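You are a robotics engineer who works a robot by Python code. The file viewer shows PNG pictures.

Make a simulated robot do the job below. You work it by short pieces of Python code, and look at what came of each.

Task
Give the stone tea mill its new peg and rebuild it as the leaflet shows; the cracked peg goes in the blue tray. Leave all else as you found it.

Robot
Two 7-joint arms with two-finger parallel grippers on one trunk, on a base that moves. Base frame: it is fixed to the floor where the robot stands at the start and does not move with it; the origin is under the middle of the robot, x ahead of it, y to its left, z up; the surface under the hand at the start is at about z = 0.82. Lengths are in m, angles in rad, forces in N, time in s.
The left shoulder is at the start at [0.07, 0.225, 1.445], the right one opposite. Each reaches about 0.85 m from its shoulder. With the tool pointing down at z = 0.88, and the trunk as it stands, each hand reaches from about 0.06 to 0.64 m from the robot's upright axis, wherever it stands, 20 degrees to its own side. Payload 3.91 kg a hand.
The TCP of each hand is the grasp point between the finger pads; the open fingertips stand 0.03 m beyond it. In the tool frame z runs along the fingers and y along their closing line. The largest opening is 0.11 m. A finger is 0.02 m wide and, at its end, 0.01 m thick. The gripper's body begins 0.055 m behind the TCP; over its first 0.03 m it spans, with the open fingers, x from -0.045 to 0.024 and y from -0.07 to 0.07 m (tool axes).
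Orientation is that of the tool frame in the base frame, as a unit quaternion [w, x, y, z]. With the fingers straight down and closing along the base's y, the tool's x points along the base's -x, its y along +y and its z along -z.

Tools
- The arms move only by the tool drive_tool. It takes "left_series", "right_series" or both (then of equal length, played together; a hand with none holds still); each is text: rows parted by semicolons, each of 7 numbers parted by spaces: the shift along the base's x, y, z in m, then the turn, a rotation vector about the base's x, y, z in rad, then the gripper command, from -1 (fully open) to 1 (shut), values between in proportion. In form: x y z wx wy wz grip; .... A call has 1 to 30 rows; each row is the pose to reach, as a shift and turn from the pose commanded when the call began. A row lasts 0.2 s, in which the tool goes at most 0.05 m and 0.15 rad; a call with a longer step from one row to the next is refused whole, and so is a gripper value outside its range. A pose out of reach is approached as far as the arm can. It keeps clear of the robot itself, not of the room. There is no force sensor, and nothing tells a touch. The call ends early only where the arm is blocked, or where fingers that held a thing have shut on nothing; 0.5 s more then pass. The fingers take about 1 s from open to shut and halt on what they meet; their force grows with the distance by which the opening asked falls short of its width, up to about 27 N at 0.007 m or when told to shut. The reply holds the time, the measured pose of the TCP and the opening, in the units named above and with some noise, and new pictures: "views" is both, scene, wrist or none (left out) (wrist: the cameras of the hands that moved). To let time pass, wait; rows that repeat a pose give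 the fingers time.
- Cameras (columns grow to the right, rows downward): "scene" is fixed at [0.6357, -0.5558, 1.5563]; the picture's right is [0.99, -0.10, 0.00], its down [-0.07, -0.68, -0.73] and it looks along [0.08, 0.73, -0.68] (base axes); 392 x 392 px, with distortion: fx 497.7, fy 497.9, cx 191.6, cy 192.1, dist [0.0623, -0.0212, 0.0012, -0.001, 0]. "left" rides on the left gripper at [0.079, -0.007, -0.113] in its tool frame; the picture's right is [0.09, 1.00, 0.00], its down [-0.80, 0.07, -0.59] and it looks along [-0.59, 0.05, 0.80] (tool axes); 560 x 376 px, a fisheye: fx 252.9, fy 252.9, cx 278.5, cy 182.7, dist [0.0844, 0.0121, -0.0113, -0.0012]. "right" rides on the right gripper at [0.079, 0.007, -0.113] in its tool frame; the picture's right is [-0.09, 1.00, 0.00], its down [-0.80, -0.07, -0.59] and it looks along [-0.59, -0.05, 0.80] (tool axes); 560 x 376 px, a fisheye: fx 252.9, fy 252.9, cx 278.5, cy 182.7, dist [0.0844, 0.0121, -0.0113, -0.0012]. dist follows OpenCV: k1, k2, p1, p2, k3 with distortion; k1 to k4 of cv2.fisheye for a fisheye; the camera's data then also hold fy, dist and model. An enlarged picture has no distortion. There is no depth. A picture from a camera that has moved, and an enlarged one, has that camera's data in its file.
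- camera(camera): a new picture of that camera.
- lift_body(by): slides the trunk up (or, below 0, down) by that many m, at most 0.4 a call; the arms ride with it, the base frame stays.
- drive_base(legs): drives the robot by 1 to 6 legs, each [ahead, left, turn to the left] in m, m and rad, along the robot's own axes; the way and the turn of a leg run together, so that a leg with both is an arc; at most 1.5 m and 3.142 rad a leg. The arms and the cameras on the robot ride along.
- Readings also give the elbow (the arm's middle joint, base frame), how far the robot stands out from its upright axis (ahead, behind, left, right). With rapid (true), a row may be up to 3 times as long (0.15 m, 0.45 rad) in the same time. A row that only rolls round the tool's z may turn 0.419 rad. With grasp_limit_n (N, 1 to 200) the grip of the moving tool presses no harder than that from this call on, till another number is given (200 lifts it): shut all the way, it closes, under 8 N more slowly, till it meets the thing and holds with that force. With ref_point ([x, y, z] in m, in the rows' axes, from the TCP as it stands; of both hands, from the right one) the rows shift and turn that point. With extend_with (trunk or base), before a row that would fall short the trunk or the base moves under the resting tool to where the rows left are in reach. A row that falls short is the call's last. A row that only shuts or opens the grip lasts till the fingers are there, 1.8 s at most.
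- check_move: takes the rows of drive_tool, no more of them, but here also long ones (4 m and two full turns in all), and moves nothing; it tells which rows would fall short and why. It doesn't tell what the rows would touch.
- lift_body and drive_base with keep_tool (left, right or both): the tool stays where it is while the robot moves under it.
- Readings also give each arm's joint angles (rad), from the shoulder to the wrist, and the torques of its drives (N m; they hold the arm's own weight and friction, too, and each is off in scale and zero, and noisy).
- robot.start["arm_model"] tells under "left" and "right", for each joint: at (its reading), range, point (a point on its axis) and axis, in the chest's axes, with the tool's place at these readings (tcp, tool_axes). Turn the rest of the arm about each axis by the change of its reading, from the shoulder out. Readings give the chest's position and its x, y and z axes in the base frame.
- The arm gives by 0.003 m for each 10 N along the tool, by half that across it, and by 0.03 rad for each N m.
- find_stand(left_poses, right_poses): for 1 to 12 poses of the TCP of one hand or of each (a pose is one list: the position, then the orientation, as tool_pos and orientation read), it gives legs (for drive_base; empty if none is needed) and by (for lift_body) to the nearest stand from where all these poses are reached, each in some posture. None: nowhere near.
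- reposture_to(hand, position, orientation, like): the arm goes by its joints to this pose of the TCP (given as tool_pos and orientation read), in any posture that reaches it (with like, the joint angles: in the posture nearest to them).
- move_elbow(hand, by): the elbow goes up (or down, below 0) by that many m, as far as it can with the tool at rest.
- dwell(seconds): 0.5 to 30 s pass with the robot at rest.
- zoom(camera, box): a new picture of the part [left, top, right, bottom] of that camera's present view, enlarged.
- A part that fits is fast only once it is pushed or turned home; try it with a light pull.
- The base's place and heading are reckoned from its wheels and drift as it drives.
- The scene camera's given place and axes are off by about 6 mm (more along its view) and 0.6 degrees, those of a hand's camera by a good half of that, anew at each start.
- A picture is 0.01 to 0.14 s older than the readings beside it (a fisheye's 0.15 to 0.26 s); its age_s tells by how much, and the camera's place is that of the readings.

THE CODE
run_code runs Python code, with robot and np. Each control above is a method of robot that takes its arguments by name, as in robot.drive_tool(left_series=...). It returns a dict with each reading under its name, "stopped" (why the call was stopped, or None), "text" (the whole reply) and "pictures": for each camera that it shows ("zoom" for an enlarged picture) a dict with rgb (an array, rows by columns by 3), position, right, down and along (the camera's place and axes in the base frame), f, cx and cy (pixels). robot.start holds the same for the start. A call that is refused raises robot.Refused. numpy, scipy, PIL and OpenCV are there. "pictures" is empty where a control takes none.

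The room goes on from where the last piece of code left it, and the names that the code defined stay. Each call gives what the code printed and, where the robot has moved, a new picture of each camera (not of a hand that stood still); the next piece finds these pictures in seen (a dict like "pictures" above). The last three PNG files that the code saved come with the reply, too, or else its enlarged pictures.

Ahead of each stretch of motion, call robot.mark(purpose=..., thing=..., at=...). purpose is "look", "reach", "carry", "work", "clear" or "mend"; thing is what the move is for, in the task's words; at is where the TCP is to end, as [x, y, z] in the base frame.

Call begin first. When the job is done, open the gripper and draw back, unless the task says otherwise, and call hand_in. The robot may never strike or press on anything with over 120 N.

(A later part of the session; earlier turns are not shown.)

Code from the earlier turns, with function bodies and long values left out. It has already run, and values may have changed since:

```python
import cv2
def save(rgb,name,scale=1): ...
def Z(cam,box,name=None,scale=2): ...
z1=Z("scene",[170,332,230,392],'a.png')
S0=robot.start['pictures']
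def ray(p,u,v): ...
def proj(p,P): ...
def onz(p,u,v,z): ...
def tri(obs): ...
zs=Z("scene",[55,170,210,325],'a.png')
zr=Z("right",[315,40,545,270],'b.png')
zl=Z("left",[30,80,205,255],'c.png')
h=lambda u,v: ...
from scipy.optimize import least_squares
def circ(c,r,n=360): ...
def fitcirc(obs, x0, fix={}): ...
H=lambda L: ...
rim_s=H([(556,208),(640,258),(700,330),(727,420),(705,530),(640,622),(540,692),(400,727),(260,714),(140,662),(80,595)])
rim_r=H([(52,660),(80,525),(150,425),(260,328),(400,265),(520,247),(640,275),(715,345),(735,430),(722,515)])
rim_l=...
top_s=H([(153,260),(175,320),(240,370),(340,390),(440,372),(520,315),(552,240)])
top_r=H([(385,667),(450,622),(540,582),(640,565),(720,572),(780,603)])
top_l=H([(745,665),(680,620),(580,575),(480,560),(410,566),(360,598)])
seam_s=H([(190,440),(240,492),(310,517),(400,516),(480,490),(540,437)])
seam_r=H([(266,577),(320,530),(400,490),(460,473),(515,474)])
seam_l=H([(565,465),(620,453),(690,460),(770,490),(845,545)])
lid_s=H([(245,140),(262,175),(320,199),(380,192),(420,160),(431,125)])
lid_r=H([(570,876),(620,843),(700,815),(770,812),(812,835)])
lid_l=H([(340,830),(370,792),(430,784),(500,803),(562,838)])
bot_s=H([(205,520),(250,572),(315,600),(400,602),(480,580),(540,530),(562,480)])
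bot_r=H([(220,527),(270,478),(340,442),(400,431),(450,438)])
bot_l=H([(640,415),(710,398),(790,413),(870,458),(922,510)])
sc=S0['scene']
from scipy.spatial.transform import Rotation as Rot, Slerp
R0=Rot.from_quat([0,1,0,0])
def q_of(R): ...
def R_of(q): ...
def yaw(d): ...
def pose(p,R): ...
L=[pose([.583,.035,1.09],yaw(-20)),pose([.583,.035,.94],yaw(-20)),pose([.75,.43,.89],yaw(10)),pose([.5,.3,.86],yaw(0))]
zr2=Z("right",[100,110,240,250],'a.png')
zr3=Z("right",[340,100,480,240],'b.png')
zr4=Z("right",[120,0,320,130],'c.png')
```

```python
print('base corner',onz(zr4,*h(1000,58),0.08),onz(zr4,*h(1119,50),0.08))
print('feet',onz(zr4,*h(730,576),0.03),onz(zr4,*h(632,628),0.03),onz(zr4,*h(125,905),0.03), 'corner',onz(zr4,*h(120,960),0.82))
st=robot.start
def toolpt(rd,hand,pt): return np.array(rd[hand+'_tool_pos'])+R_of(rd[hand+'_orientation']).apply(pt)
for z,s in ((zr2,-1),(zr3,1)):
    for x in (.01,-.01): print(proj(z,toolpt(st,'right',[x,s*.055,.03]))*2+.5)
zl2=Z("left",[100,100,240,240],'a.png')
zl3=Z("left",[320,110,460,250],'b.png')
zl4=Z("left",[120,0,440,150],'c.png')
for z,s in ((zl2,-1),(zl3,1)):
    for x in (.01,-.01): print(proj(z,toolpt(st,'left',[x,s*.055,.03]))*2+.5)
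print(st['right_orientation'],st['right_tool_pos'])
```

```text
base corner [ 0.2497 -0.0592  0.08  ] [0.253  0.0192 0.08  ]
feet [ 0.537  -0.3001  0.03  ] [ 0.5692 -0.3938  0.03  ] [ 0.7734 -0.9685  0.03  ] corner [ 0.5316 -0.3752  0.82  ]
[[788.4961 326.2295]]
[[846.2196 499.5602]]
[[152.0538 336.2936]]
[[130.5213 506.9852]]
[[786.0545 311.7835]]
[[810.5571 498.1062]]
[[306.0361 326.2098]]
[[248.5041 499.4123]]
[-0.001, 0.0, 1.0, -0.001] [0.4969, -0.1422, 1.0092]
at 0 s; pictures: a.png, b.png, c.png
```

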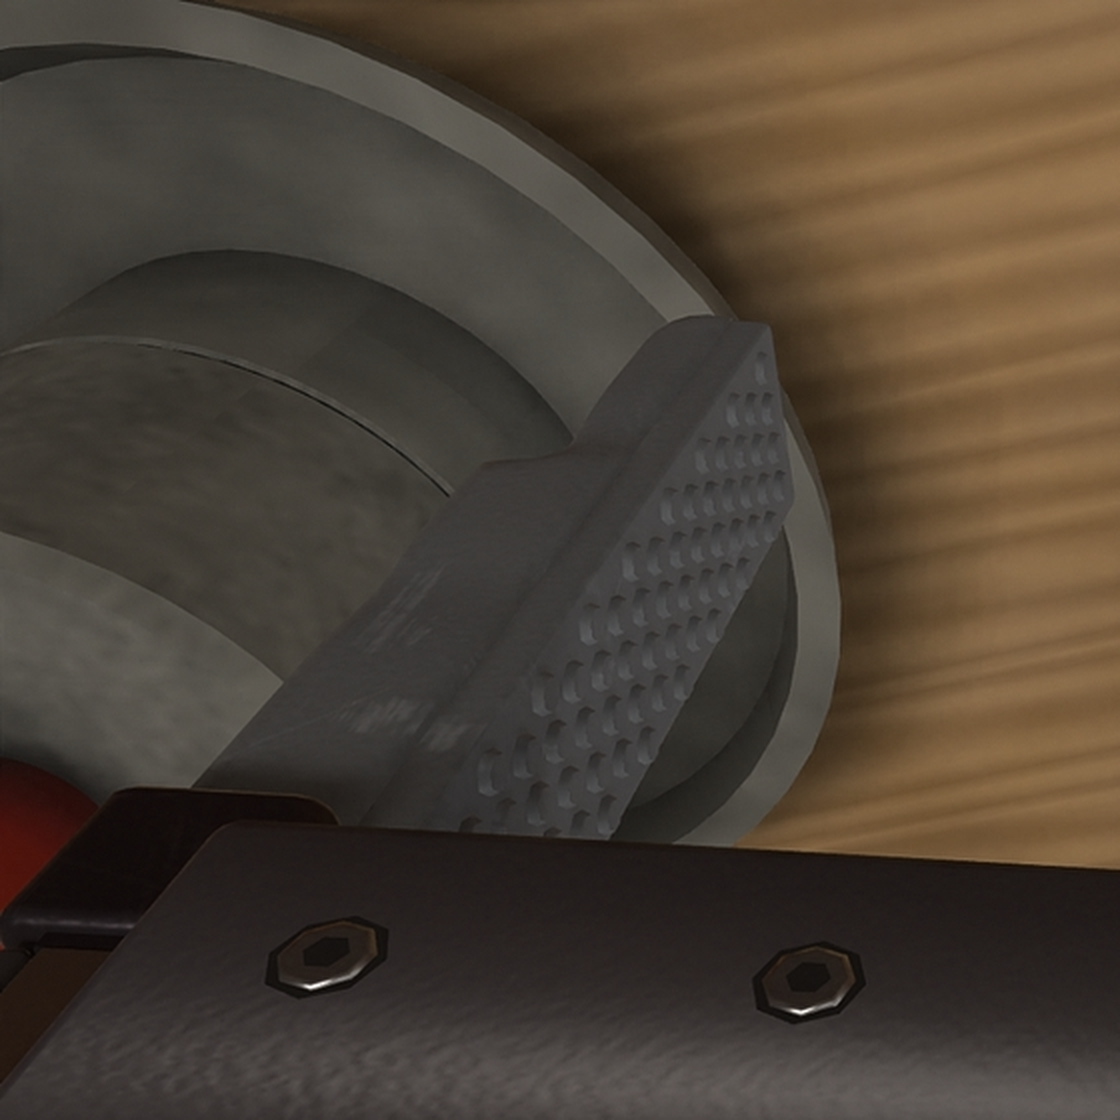

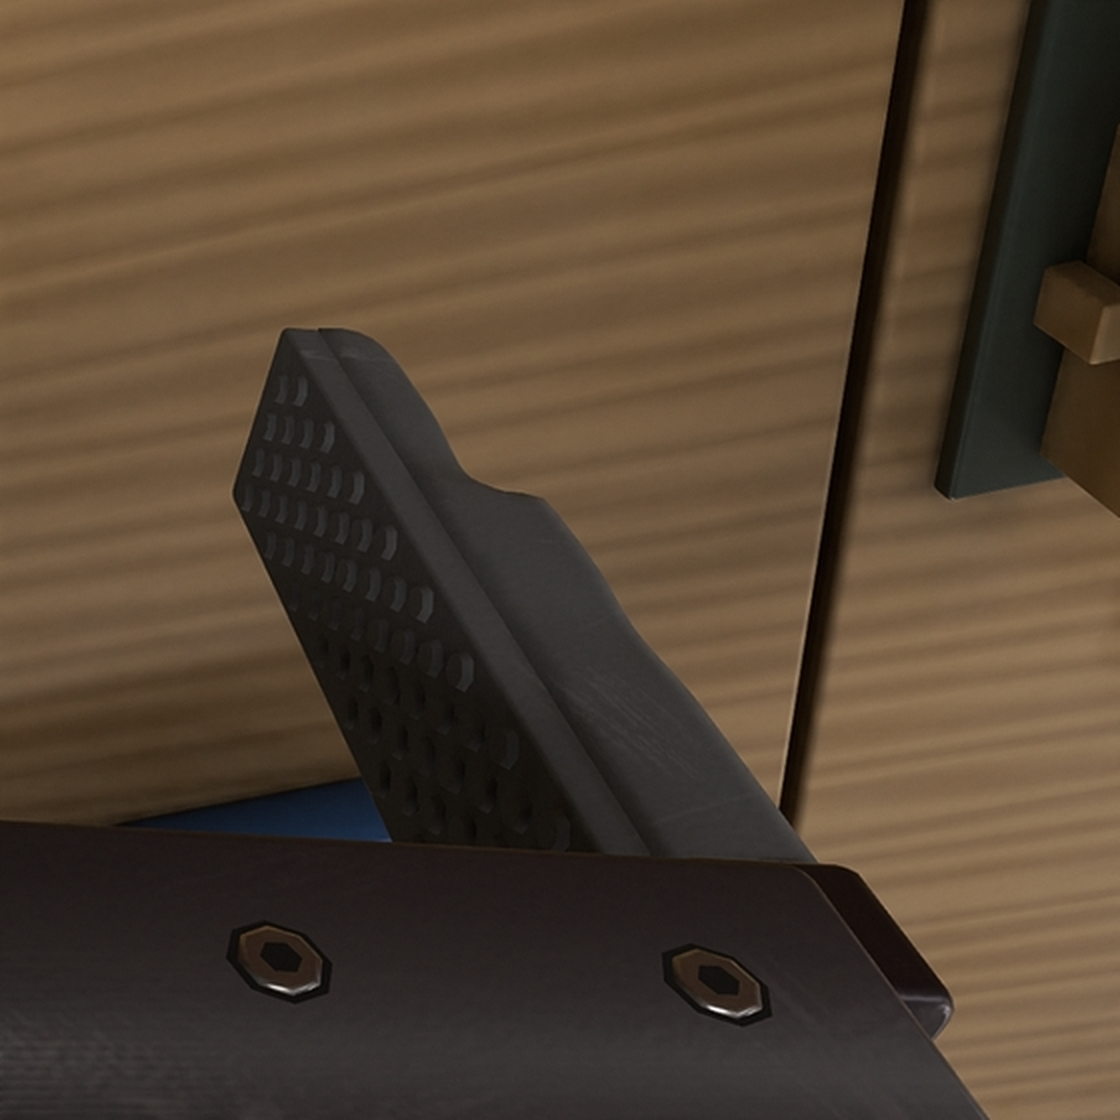

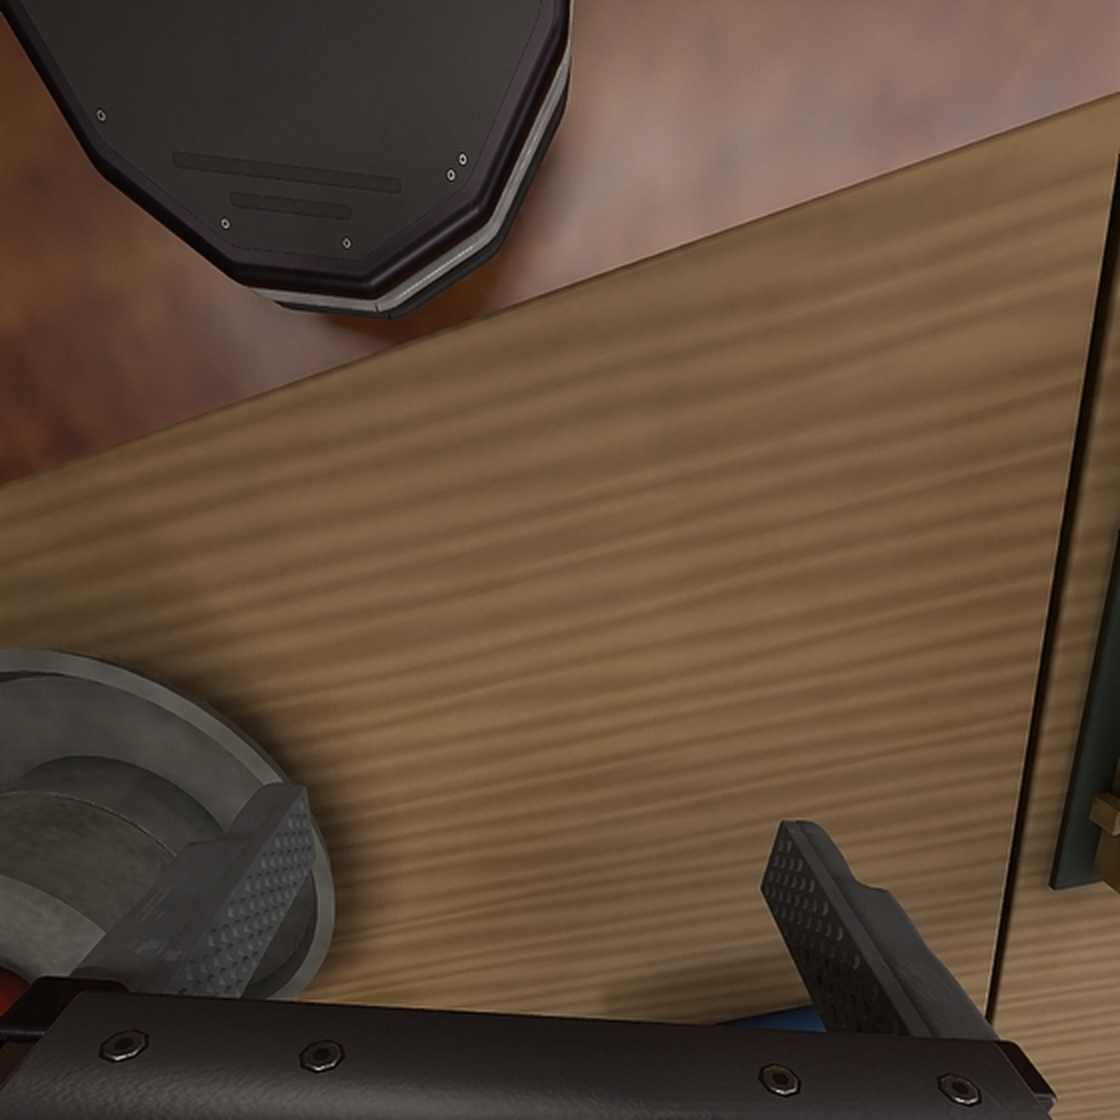

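```python
CAL={'scene':np.zeros(6),'left':np.zeros(6),'right':np.zeros(6)}
def corr(p,c):
    M=np.stack([p['right'],p['down'],p['along']],1).astype(float)
    U,_,Vt=np.linalg.svd(M); M=U@Vt
    M2=M@Rot.from_rotvec(c[3:]).as_matrix()
    q=dict(p); q['position']=np.array(p['position'])+M@c[:3]; q['right'],q['down'],q['along']=M2.T
    return q
fing={'right':[(zr2,(807,290),[.01,-.055,.03]),(zr2,(862,462),[-.01,-.055,.03]),(zr3,(208,296),[.01,.055,.03]),(zr3,(183,468),[-.01,.055,.03])],
      'left':[(zl2,(770,324),[.01,-.055,.03]),(zl2,(793,505),[-.01,-.055,.03]),(zl3,(285,329),[.01,.055,.03]),(zl3,(233,494),[-.01,.055,.03])]}
screws={'right':[(zr2,(336,960)),(zr2,(798,930)),(zr3,(189,910)),(zr3,(668,881))],'left':[(zl2,(326,951)),(zl2,(808,976)),(zl3,(281,957)),(zl3,(718,980))]}
circs=[('rim',rim_s,rim_r,rim_l,.87,.122),('top',top_s,top_r,top_l,.962,.066),('seam',seam_s,seam_r,seam_l,.9,.066),('lid',lid_s,lid_r,lid_l,1.01,.03),('bot',bot_s,bot_r,bot_l,.86,.067)]
def rdist(p,uv,X):
    o,d=ray(p,*uv); e=(X-o)-d*((X-o)@d); return e
def f(x):
    C={'scene':x[0:6],'left':x[6:12],'right':x[12:18]}; res=[]
    res+=list(x[0:3]/.006)+list(x[3:6]/.008)+list(x[6:9]/.0035)+list(x[9:12]/.005)+list(x[12:15]/.0035)+list(x[15:18]/.005)
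    sx,sz,y1,y2,dz=x[32:37]; res.append(dz/.001)
    for hd in ('left','right'):
        for z,uv,pt in fing[hd]: res+=list(rdist(corr(z,C[hd]),h(*uv),toolpt(st,hd,np.array(pt)+[0,0,dz]))/.0003)
        for (z,uv),y in zip(screws[hd],(-y1,-y2,y2,y1)): res+=list(rdist(corr(z,C[hd]),h(*uv),toolpt(st,hd,[sx,y,sz]))/.0002)
    P=[corr(zs,C['scene']),corr(zr,C['right']),corr(zl,C['left'])]
    for i,c in enumerate(circs):
        zc,r=x[20+2*i:22+2*i]
        for p,pts in zip(P,c[1:4]):
            for uv in pts:
                X=onz(p,*uv,zc); res.append((np.hypot(X[0]-x[18],X[1]-x[19])-r)/.0008)
    K=np.array([x[18],x[19],x[30]])
    for p,uv in zip(P,[(332,83),(746,977),(407,932)]): res+=list(rdist(p,h(*uv),K)/.0008)
    return np.array(res)
x0=np.zeros(37); x0[18:20]=.583,.035
for i,c in enumerate(circs): x0[20+2*i:22+2*i]=c[4:6]
x0[30]=1.03; x0[32:36]=.024,-.065,.045,.025
s=least_squares(f,x0,x_scale=.001,loss='soft_l1'); x=s.x
print(np.std(s.fun)); print(x[:18].reshape(3,6)); print(x[18:20]); print(x[20:30].reshape(5,2)); print(x[30:])
CAL={'scene':x[0:6].copy(),'left':x[6:12].copy(),'right':x[12:18].copy()}
C=lambda p,c:corr(p,CAL[c])
print('peg top',tri([(C(z1,'scene'),*h(486,571)),(C(zl,'left'),*h(188,783))]))
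print('handle end',tri([(C(zs,'scene'),*h(356,636)),(C(zr,'right'),*h(42,740))]))
AM=robot.start['arm_model']
def fk(hand,q,allp=False):
    m=AM[hand]; R=np.eye(3); t=np.zeros(3); pts=[]
    for i in range(7):
        a=np.array(m['axis'][i]); a/=np.linalg.norm(a); p=np.array(m['point'][i]); pts.append(R@p+t)
        Ri=Rot.from_rotvec(a*(q[i]-m['at'][i])).as_matrix(); t=R@(p-Ri@p)+t; R=R@Ri
    P=R@np.array(m['tcp'])+t; O=R@np.array(m['tool_axes']).T
    return (P,O,pts) if allp else (P,O)
def ik(hand,P,R,stand,q0=None,n=6):
    bx,by,bh,bz=stand; Rb=Rot.from_euler('z',bh); Pc=Rb.inv().apply(np.array(P)-[bx,by,bz])-[.005,0,0]; Rc=(Rb.inv()*R).as_matrix()
    rg=np.array(AM[hand]['range']); mid=rg.mean(1); half=(rg[:,1]-rg[:,0])/2; best=None; rng=np.random.default_rng(0)
    for k in range(n):
        qs=np.array(q0 if q0 is not None else AM[hand]['at']) if k==0 else mid+half*rng.uniform(-.7,.7,7)
        def g(q):
            p,O=fk(hand,q); return np.r_[(p-Pc)*100,Rot.from_matrix(O@Rc.T).as_rotvec()*20,((q-mid)/half)**3*.1]
        s=least_squares(g,np.clip(qs,rg[:,0]+.03,rg[:,1]-.03),bounds=(rg[:,0]+.02,rg[:,1]-.02),max_nfev=60)
        if best is None or s.cost<best.cost: best=s
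    return best.x,np.linalg.norm(best.fun[:3])/100,np.max(np.abs((best.x-mid)/half))
```

```text
0.9445262688420115
[[-0.0031  0.0024  0.0064 -0.0006 -0.0043  0.0005]
 [ 0.002   0.0021 -0.0003  0.0147 -0.0019  0.0078]
 [-0.0021  0.0033  0.0055  0.0005 -0.0083  0.0009]]
[0.5803 0.0328]
[[0.8639 0.1225]
 [0.9584 0.0647]
 [0.8947 0.0657]
 [1.0061 0.0292]
 [0.8494 0.0655]]
[ 1.0274 -0.0248  0.0221 -0.0618  0.046   0.0253 -0.0001]
peg top (array([ 0.6867, -0.2148,  0.8811]), [np.float64(0.00058175932037222), np.float64(0.0005817593203725416)])
handle end (array([ 0.5778, -0.1045,  0.9333]), [np.float64(0.0005410450961065105), np.float64(0.0005410450961065247)])
at 0 s; pictures: none, as the robot has not moved
```

```python
import time
t0=time.time()
T=[('left',[.583,.035,1.10],yaw(-20)),('left',[.583,.035,.94],yaw(-20)),('left',[.75,.43,.89],yaw(10)),('left',[.48,.3,.86],yaw(-20)),
   ('right',[.583,-.04,.93],yaw(90)),('right',[.583,-.04,1.0],yaw(90)),('right',[.57,-.27,.85],yaw(90)),('right',[.694,-.216,.89],yaw(20)),('right',[.583,.035,.95],yaw(20))]
for stand in [(.17,.03,0,1.30),(.16,.05,.2,1.30)]:
    print(stand)
    for hd,P,R in T:
        q,e,m=ik(hd,P,R,stand,n=1); print(hd,P,q.round(2),round(e,4),round(m,2))
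print(time.time()-t0)
```

```text
(0.17, 0.03, 0, 1.3)
left [0.583, 0.035, 1.1] [ 2.12  0.22 -1.96  1.85 -1.17  0.45  2.84] 0.0 0.95
left [0.583, 0.035, 0.94] [ 1.64  0.2  -1.97  1.7  -1.18  0.02  2.71] 0.0 0.9
left [0.75, 0.43, 0.89] [ 1.41  0.68 -1.88  0.81 -1.18  0.18  1.93] 0.0 0.81
left [0.48, 0.3, 0.86] [ 1.01  1.22 -1.63  2.09 -1.13 -0.44  2.  ] 0.0 0.77
right [0.583, -0.04, 0.93] [ 0.11  0.07 -0.55  1.9   0.31 -1.97 -1.31] 0.0 0.98
right [0.583, -0.04, 1.0] [ 0.05 -0.02 -0.43  2.06  0.   -1.99 -1.14] 0.0157 0.99
right [0.57, -0.27, 0.85] [-0.14  0.02  0.15  1.87  0.2  -1.74 -1.92] 0.0 0.87
right [0.694, -0.216, 0.89] [ 0.28  0.07 -0.09  1.51  0.39 -1.81 -0.66] 0.0 0.9
right [0.583, 0.035, 0.95] [ 0.16 -0.1  -0.59  1.8   0.   -1.99  0.24] 0.0009 0.99
(0.16, 0.05, 0.2, 1.3)
left [0.583, 0.035, 1.1] [ 2.09 -0.1  -1.92  1.56 -1.17  0.52  2.7 ] 0.0 0.9
left [0.583, 0.035, 0.94] [ 1.6  -0.13 -1.94  1.39 -1.21  0.1   2.55] 0.0 0.85
left [0.75, 0.43, 0.89] [ 1.43  0.11 -2.43  0.4  -0.98  0.71  2.12] 0.0 0.95
left [0.48, 0.3, 0.86] [ 1.3   0.83 -1.89  1.94 -1.15 -0.34  2.09] 0.0 0.78
right [0.583, -0.04, 0.93] [-0.06  0.15 -0.29  2.05  0.32 -1.98 -1.36] 0.0 0.98
right [0.583, -0.04, 1.0] [-0.11  0.02 -0.16  2.23  0.   -1.99 -1.21] 0.0161 0.99
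right [0.57, -0.27, 0.85] [-0.2  -0.06  0.47  1.93  0.24 -1.73 -2.08] 0.0 0.86
right [0.694, -0.216, 0.89] [ 0.15  0.13  0.21  1.64  0.34 -1.84 -0.71] 0.0 0.91
right [0.583, 0.035, 0.95] [ 0.02 -0.01 -0.36  1.99  0.   -1.99  0.21] 0.0032 0.99
0.8417837619781494
at 0 s; pictures: none, as the robot has not moved
```

```python
for stand in [(.2,.04,0,1.36),(.2,.06,0,1.38),(.19,.07,0,1.36)]:
    print(stand)
    for hd,P,R in T:
        q,e,m=ik(hd,P,R,stand,n=1); print(hd,P,q.round(2),round(e,4),round(m,2))
zt=Z("scene",[160,88,248,176],'a.png')
zl5=Z("left",[400,110,560,270],'b.png')
zs5=Z("scene",[95,20,195,120],'c.png')
```

```text
(0.2, 0.04, 0, 1.36)
left [0.583, 0.035, 1.1] [ 1.95  0.2  -1.95  1.91 -1.17  0.26  2.92] 0.0 0.97
left [0.583, 0.035, 0.94] [ 1.42  0.18 -1.93  1.65 -1.19 -0.17  2.68] 0.0 0.89
left [0.75, 0.43, 0.89] [ 1.22  0.73 -1.7   0.87 -1.13  0.03  1.91] 0.0 0.77
left [0.48, 0.3, 0.86] [ 0.59  1.16 -1.37  2.   -1.   -0.6   1.84] 0.0 0.68
right [0.583, -0.04, 0.93] [-0.04  0.12 -0.56  1.88  0.35 -1.8  -1.34] 0.0 0.9
right [0.583, -0.04, 1.0] [-0.04  0.02 -0.44  2.03  0.   -1.99 -1.13] 0.0008 0.99
right [0.57, -0.27, 0.85] [-0.18 -0.07  0.4   1.76 -0.61 -1.56 -1.37] 0.0 0.78
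right [0.694, -0.216, 0.89] [ 0.17  0.04 -0.05  1.49  0.48 -1.67 -0.78] 0.0 0.83
right [0.583, 0.035, 0.95] [ 0.09  0.04 -0.74  1.8   0.35 -1.86  0.05] 0.0 0.92
(0.2, 0.06, 0, 1.38)
left [0.583, 0.035, 1.1] [ 1.88  0.13 -1.94  1.84 -1.17  0.22  2.92] 0.0 0.97
left [0.583, 0.035, 0.94] [ 1.34  0.12 -1.9   1.54 -1.21 -0.21  2.64] 0.0 0.88
left [0.75, 0.43, 0.89] [ 1.15  0.68 -1.63  0.83 -1.12 -0.02  1.91] 0.0 0.76
left [0.48, 0.3, 0.86] [ 0.53  1.08 -1.35  1.94 -0.99 -0.65  1.83] 0.0 0.68
right [0.583, -0.04, 0.93] [-0.09  0.11 -0.49  1.86  0.32 -1.74 -1.39] 0.0 0.87
right [0.583, -0.04, 1.0] [-0.02  0.14 -0.51  2.02  0.3  -1.95 -1.34] 0.0 0.97
right [0.57, -0.27, 0.85] [-0.15 -0.01  0.45  1.65 -0.79 -1.5  -1.22] 0.0 0.75
right [0.694, -0.216, 0.89] [ 0.19  0.03  0.22  1.41 -0.58 -1.6   0.01] 0.0 0.8
right [0.583, 0.035, 0.95] [ 0.05  0.07 -0.7   1.79  0.37 -1.8  -0.01] 0.0 0.9
(0.19, 0.07, 0, 1.36)
left [0.583, 0.035, 1.1] [ 1.93  0.1  -1.93  1.8  -1.17  0.29  2.91] 0.0 0.97
left [0.583, 0.035, 0.94] [ 1.41  0.08 -1.91  1.53 -1.21 -0.14  2.67] 0.0 0.89
left [0.75, 0.43, 0.89] [ 1.22  0.66 -1.7   0.86 -1.14  0.01  1.96] 0.0 0.78
left [0.48, 0.3, 0.86] [ 0.71  1.06 -1.49  1.98 -1.05 -0.61  1.95] 0.0 0.72
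right [0.583, -0.04, 0.93] [-0.06  0.12 -0.47  1.89  0.35 -1.8  -1.43] 0.0 0.9
right [0.583, -0.04, 1.0] [-0.05  0.02 -0.35  2.04  0.   -1.99 -1.23] 0.0008 0.99
right [0.57, -0.27, 0.85] [-0.11 -0.06  0.49  1.69 -0.67 -1.57 -1.39] 0.0 0.78
right [0.694, -0.216, 0.89] [ 0.2   0.04  0.06  1.45  0.32 -1.66 -0.74] 0.0 0.82
right [0.583, 0.035, 0.95] [ 0.07  0.07 -0.67  1.82  0.36 -1.86 -0.03] 0.0 0.93
at 0 s; pictures: a.png, b.png, c.png
```

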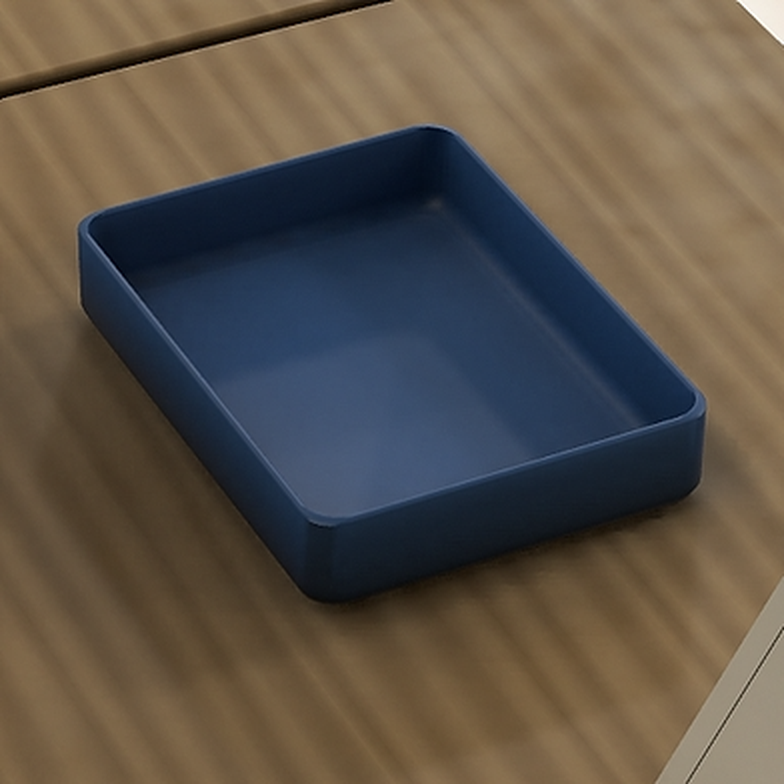

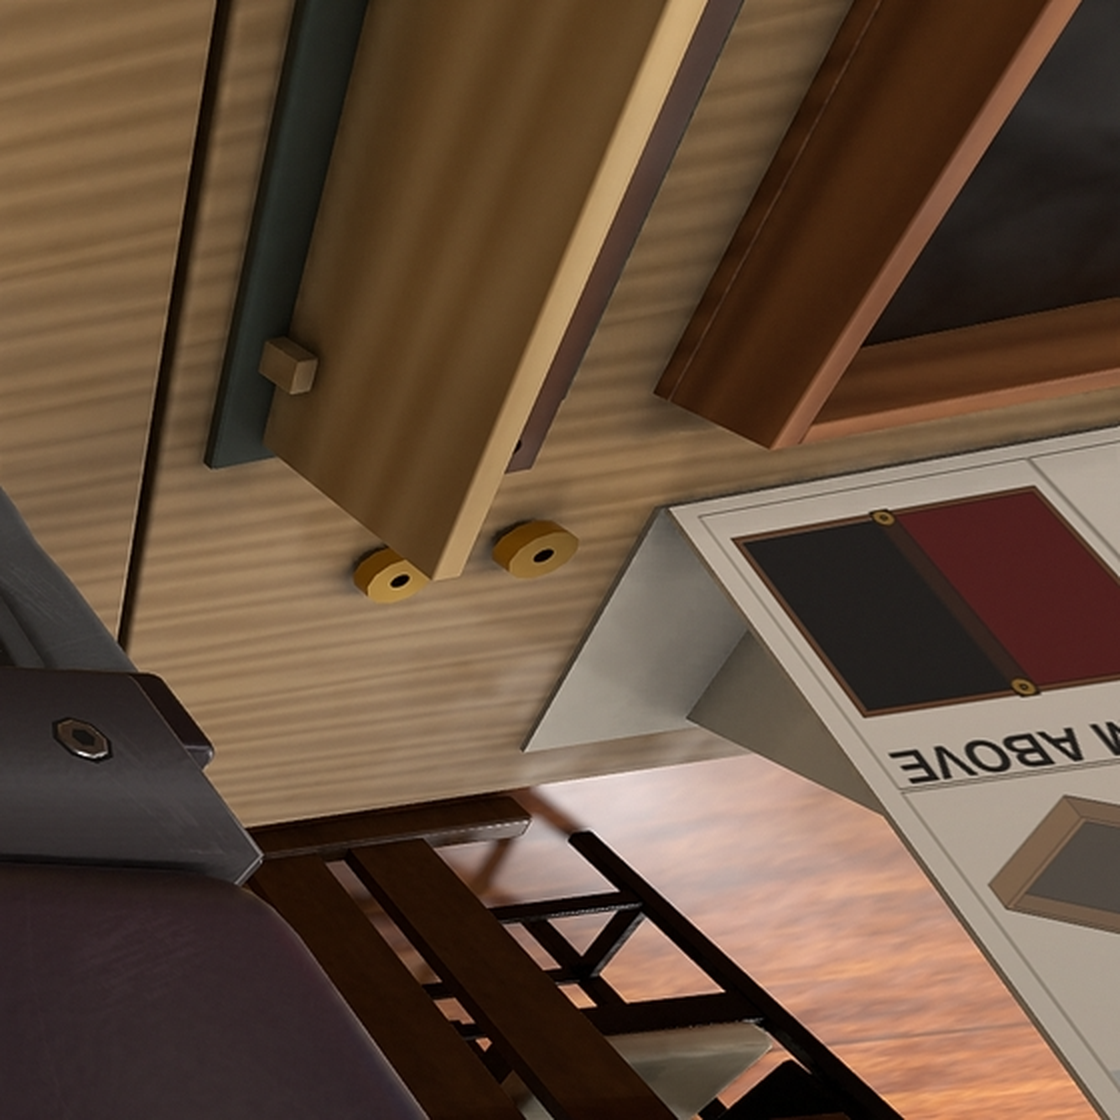

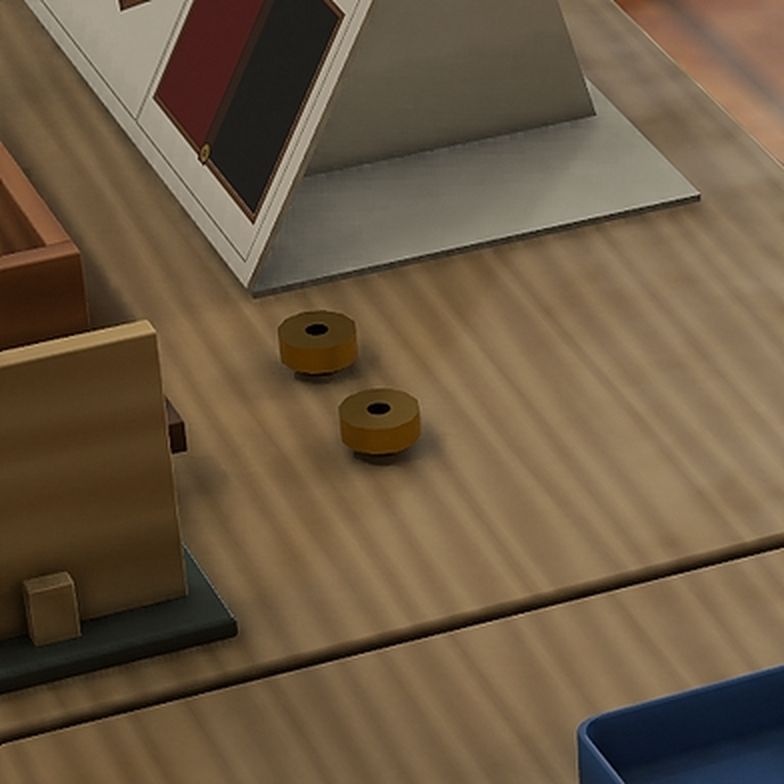

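```python
a,b=C(zs5,'scene'),C(zl5,'left')
for n,p,q in [('nut1',(316,329),(542,556)),('nut2',(378,408),(399,581)),('leafcorner',(700,200),(523,751)),('mat',(237,635),(205,462))]: print(n,tri([(a,*h(*p)),(b,*h(*q))]))
for uv in [(75,215),(445,118),(712,408),(315,530)]: print(onz(C(zt,'scene'),*h(*uv),.848))
robot.mark(purpose="reach",thing="stone tea mill",at=[0.58,0.033,1.04])
r=robot.drive_base(legs=[[0.2,0.055,0.0]],keep_tool="both"); print(r['text'])
if not r['stopped']:
    r=robot.lift_body(by=-0.07,keep_tool="both"); print(r['text'])
last=r
```

```text
nut1 (array([0.601 , 0.7913, 0.8329]), [np.float64(0.0003718270811393283), np.float64(0.0003718270811392966)])
nut2 (array([0.6223, 0.7303, 0.8327]), [np.float64(0.00042235703801441865), np.float64(0.0004223570380142531)])
leafcorner (array([0.7562, 0.9111, 0.8176]), [np.float64(0.00027605307464983846), np.float64(0.0002760530746499217)])
mat (array([0.5694, 0.6084, 0.8177]), [np.float64(0.0001270241406885522), np.float64(0.00012702414068850088)])
[0.679  0.4997 0.848 ]
[0.7889 0.5382 0.848 ]
[0.8415 0.3906 0.848 ]
[0.7308 0.3492 0.848 ]
t: 1.6
left_tool_pos: [0.4363, 0.2679, 1.0785]
left_orientation: [-0.002, 0.0, 1.0, -0.002]
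left_finger_gap: 0.1101
left_joint angles: [1.368, 1.044, -1.662, 1.904, -1.349, -0.183, 2.417]
left_joint torques: [13.19, 1.64, 7.27, 0.02, -0.3, -0.11, 0.14]
left_elbow: [0.2518, 0.4798, 1.4102]
right_tool_pos: [0.497, -0.141, 1.0091]
right_orientation: [-0.001, 0.0, 1.0, -0.001]
right_finger_gap: 0.1102
right_joint angles: [0.117, -0.07, -0.093, 1.642, -0.3, -1.773, 0.394]
right_joint torques: [8.11, -1.5, -0.63, 7.35, -0.16, -0.13, -0.26]
right_elbow: [0.1411, -0.1939, 1.1508]
trunk travel left (down, up): [-0.94, 0.0]
robot x, y, heading: [0.0159, 0.0079, -0.002]
stands out: [0.528, 0.265, 0.546, 0.282]
chest position: [0.0232, 0.0074, 1.4451]
chest axes: [[1.0, 0.0004, -0.0042], [-0.0004, 1.0, -0.0013], [0.0042, 0.0013, 1.0]]
cut short: leg 1
t: 2.2
left_tool_pos: [0.4362, 0.268, 1.0787]
left_orientation: [-0.001, -0.001, 1.0, -0.002]
left_finger_gap: 0.1101
left_joint angles: [1.368, 1.044, -1.662, 1.902, -1.349, -0.183, 2.416]
left_joint torques: [13.25, 0.45, 7.1, -0.02, -0.24, 0.06, 0.06]
left_elbow: [0.2518, 0.4798, 1.4102]
right_tool_pos: [0.4967, -0.1411, 1.0091]
right_orientation: [-0.001, 0.0, 1.0, -0.001]
right_finger_gap: 0.1102
right_joint angles: [0.119, -0.07, -0.093, 1.641, -0.3, -1.772, 0.394]
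right_joint torques: [8.14, -1.76, -0.91, 6.93, 0.02, -0.03, -0.2]
right_elbow: [0.1411, -0.1939, 1.1508]
right hand out of reach, approached as far as the arm can: row 1
trunk travel left (down, up): [-0.939, 0.001]
robot x, y, heading: [0.0159, 0.0079, -0.002]
stands out: [0.528, 0.265, 0.545, 0.282]
chest position: [0.0222, 0.0065, 1.4454]
chest axes: [[1.0, 0.0003, -0.0038], [-0.0003, 1.0, -0.0012], [0.0038, 0.0012, 1.0]]
at 2 s; pictures: scene
```

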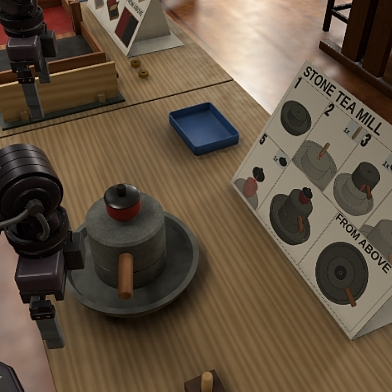

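```python
robot.mark(purpose="reach",thing="stone tea mill",at=[0.62,0.315,1.08])
r=robot.drive_base(legs=[[0.184,0.042,0.0]]); print(r['text'])
last=r
save(robot.camera(camera='right')['pictures']['right']['rgb'],'a.png',2)
save(robot.camera(camera='left')['pictures']['left']['rgb'],'b.png',2)
```

```text
t: 4.5
left_tool_pos: [0.6206, 0.3107, 1.0782]
left_orientation: [-0.002, -0.001, 1.0, -0.002]
left_finger_gap: 0.1101
left_joint angles: [1.368, 1.042, -1.663, 1.902, -1.349, -0.182, 2.416]
left_joint torques: [13.16, 1.37, 6.79, 0.28, -0.29, -0.06, 0.02]
left_elbow: [0.4363, 0.519, 1.4059]
right_tool_pos: [0.6817, -0.0999, 1.0081]
right_orientation: [-0.001, -0.001, 1.0, -0.001]
right_finger_gap: 0.1102
right_joint angles: [0.119, -0.07, -0.093, 1.641, -0.3, -1.773, 0.394]
right_joint torques: [7.96, -1.38, -0.93, 7.06, -0.12, -0.24, -0.23]
right_elbow: [0.3269, -0.1536, 1.1507]
trunk travel left (down, up): [-0.94, 0.0]
robot x, y, heading: [0.2013, 0.0484, -0.001]
stands out: [0.53, 0.265, 0.545, 0.282]
chest position: [0.2084, 0.0472, 1.4446]
chest axes: [[1.0, 0.002, -0.0049], [-0.002, 1.0, -0.0013], [0.0049, 0.0013, 1.0]]
at 5 s; pictures: scene, right, left, a.png, b.png
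```

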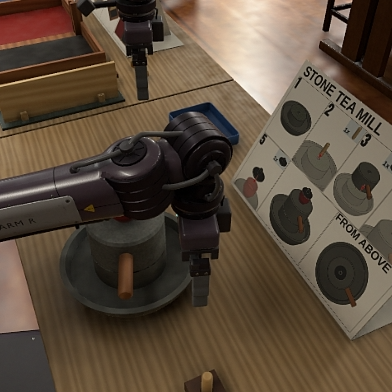

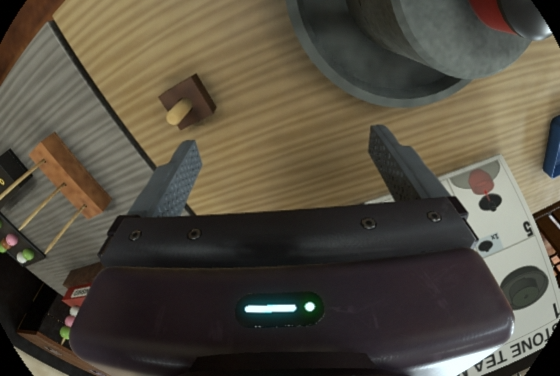

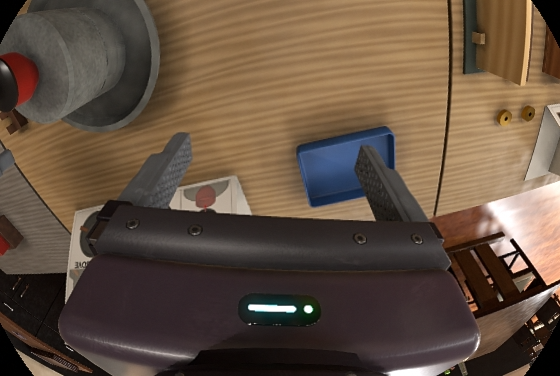

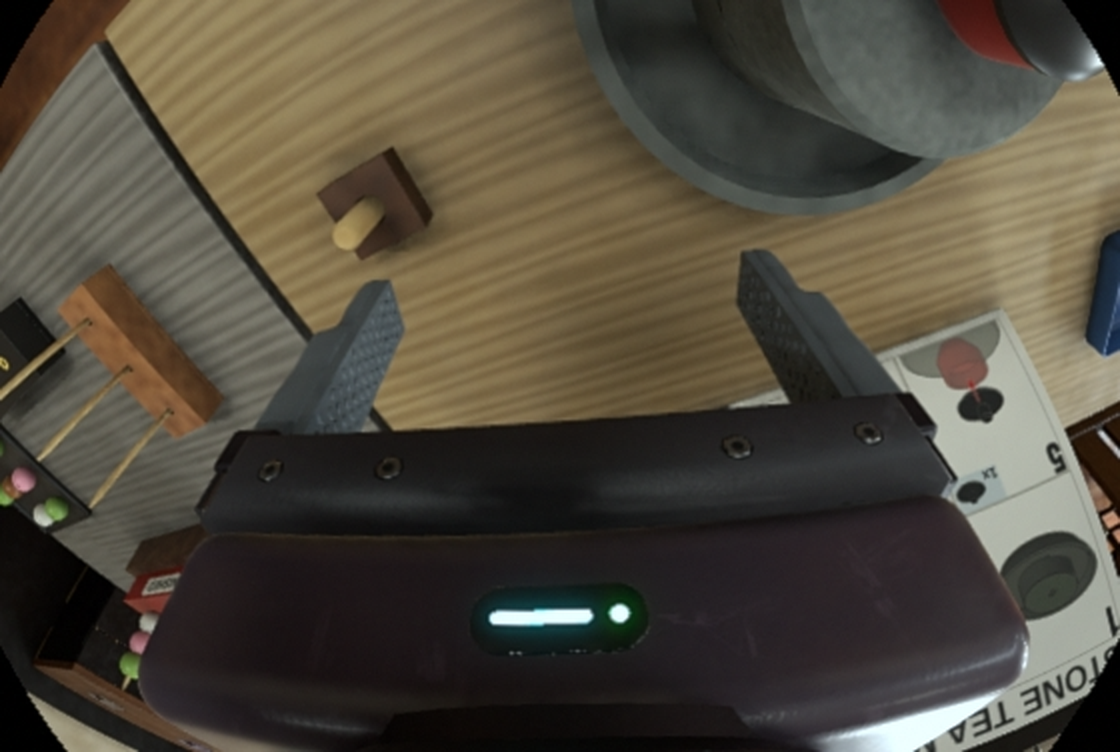

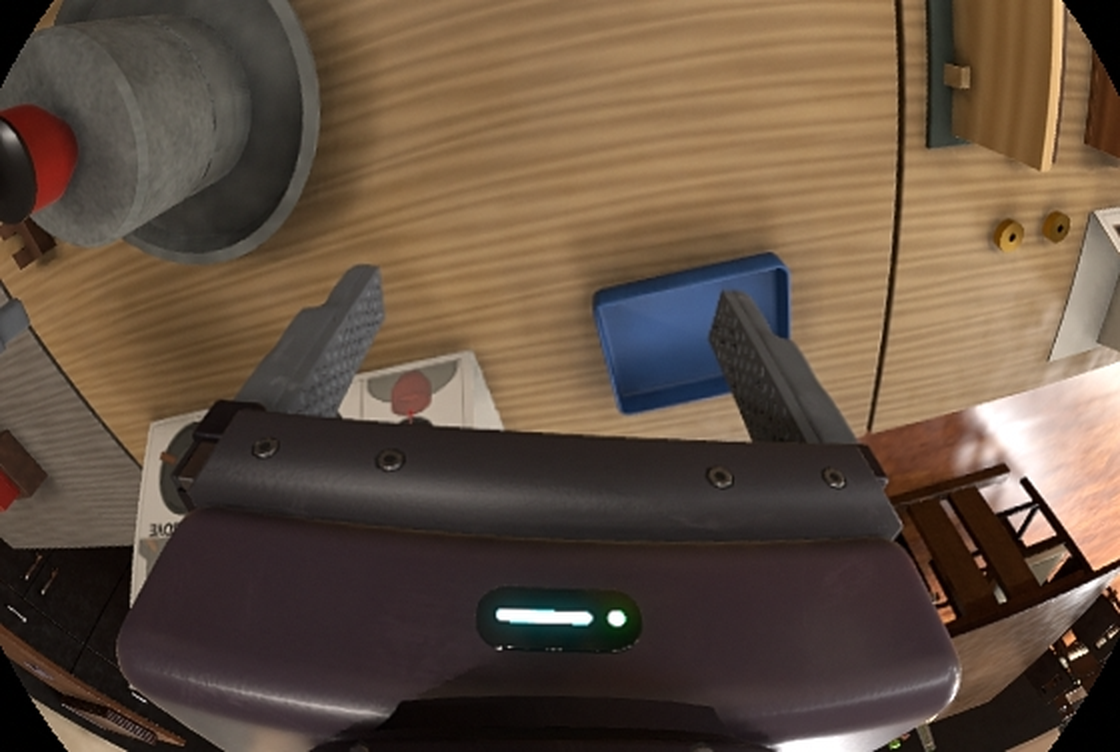

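```python
rd1=last
p_r1=Z("right",[145,60,230,145],'a.png')
m_r1=Z("right",[290,0,550,110],'b.png')
m_l1=Z("left",[0,0,165,140],'c.png')
n_l1=Z("left",[450,50,560,185])
```

```text
at 5 s; pictures: a.png, b.png, c.png
```

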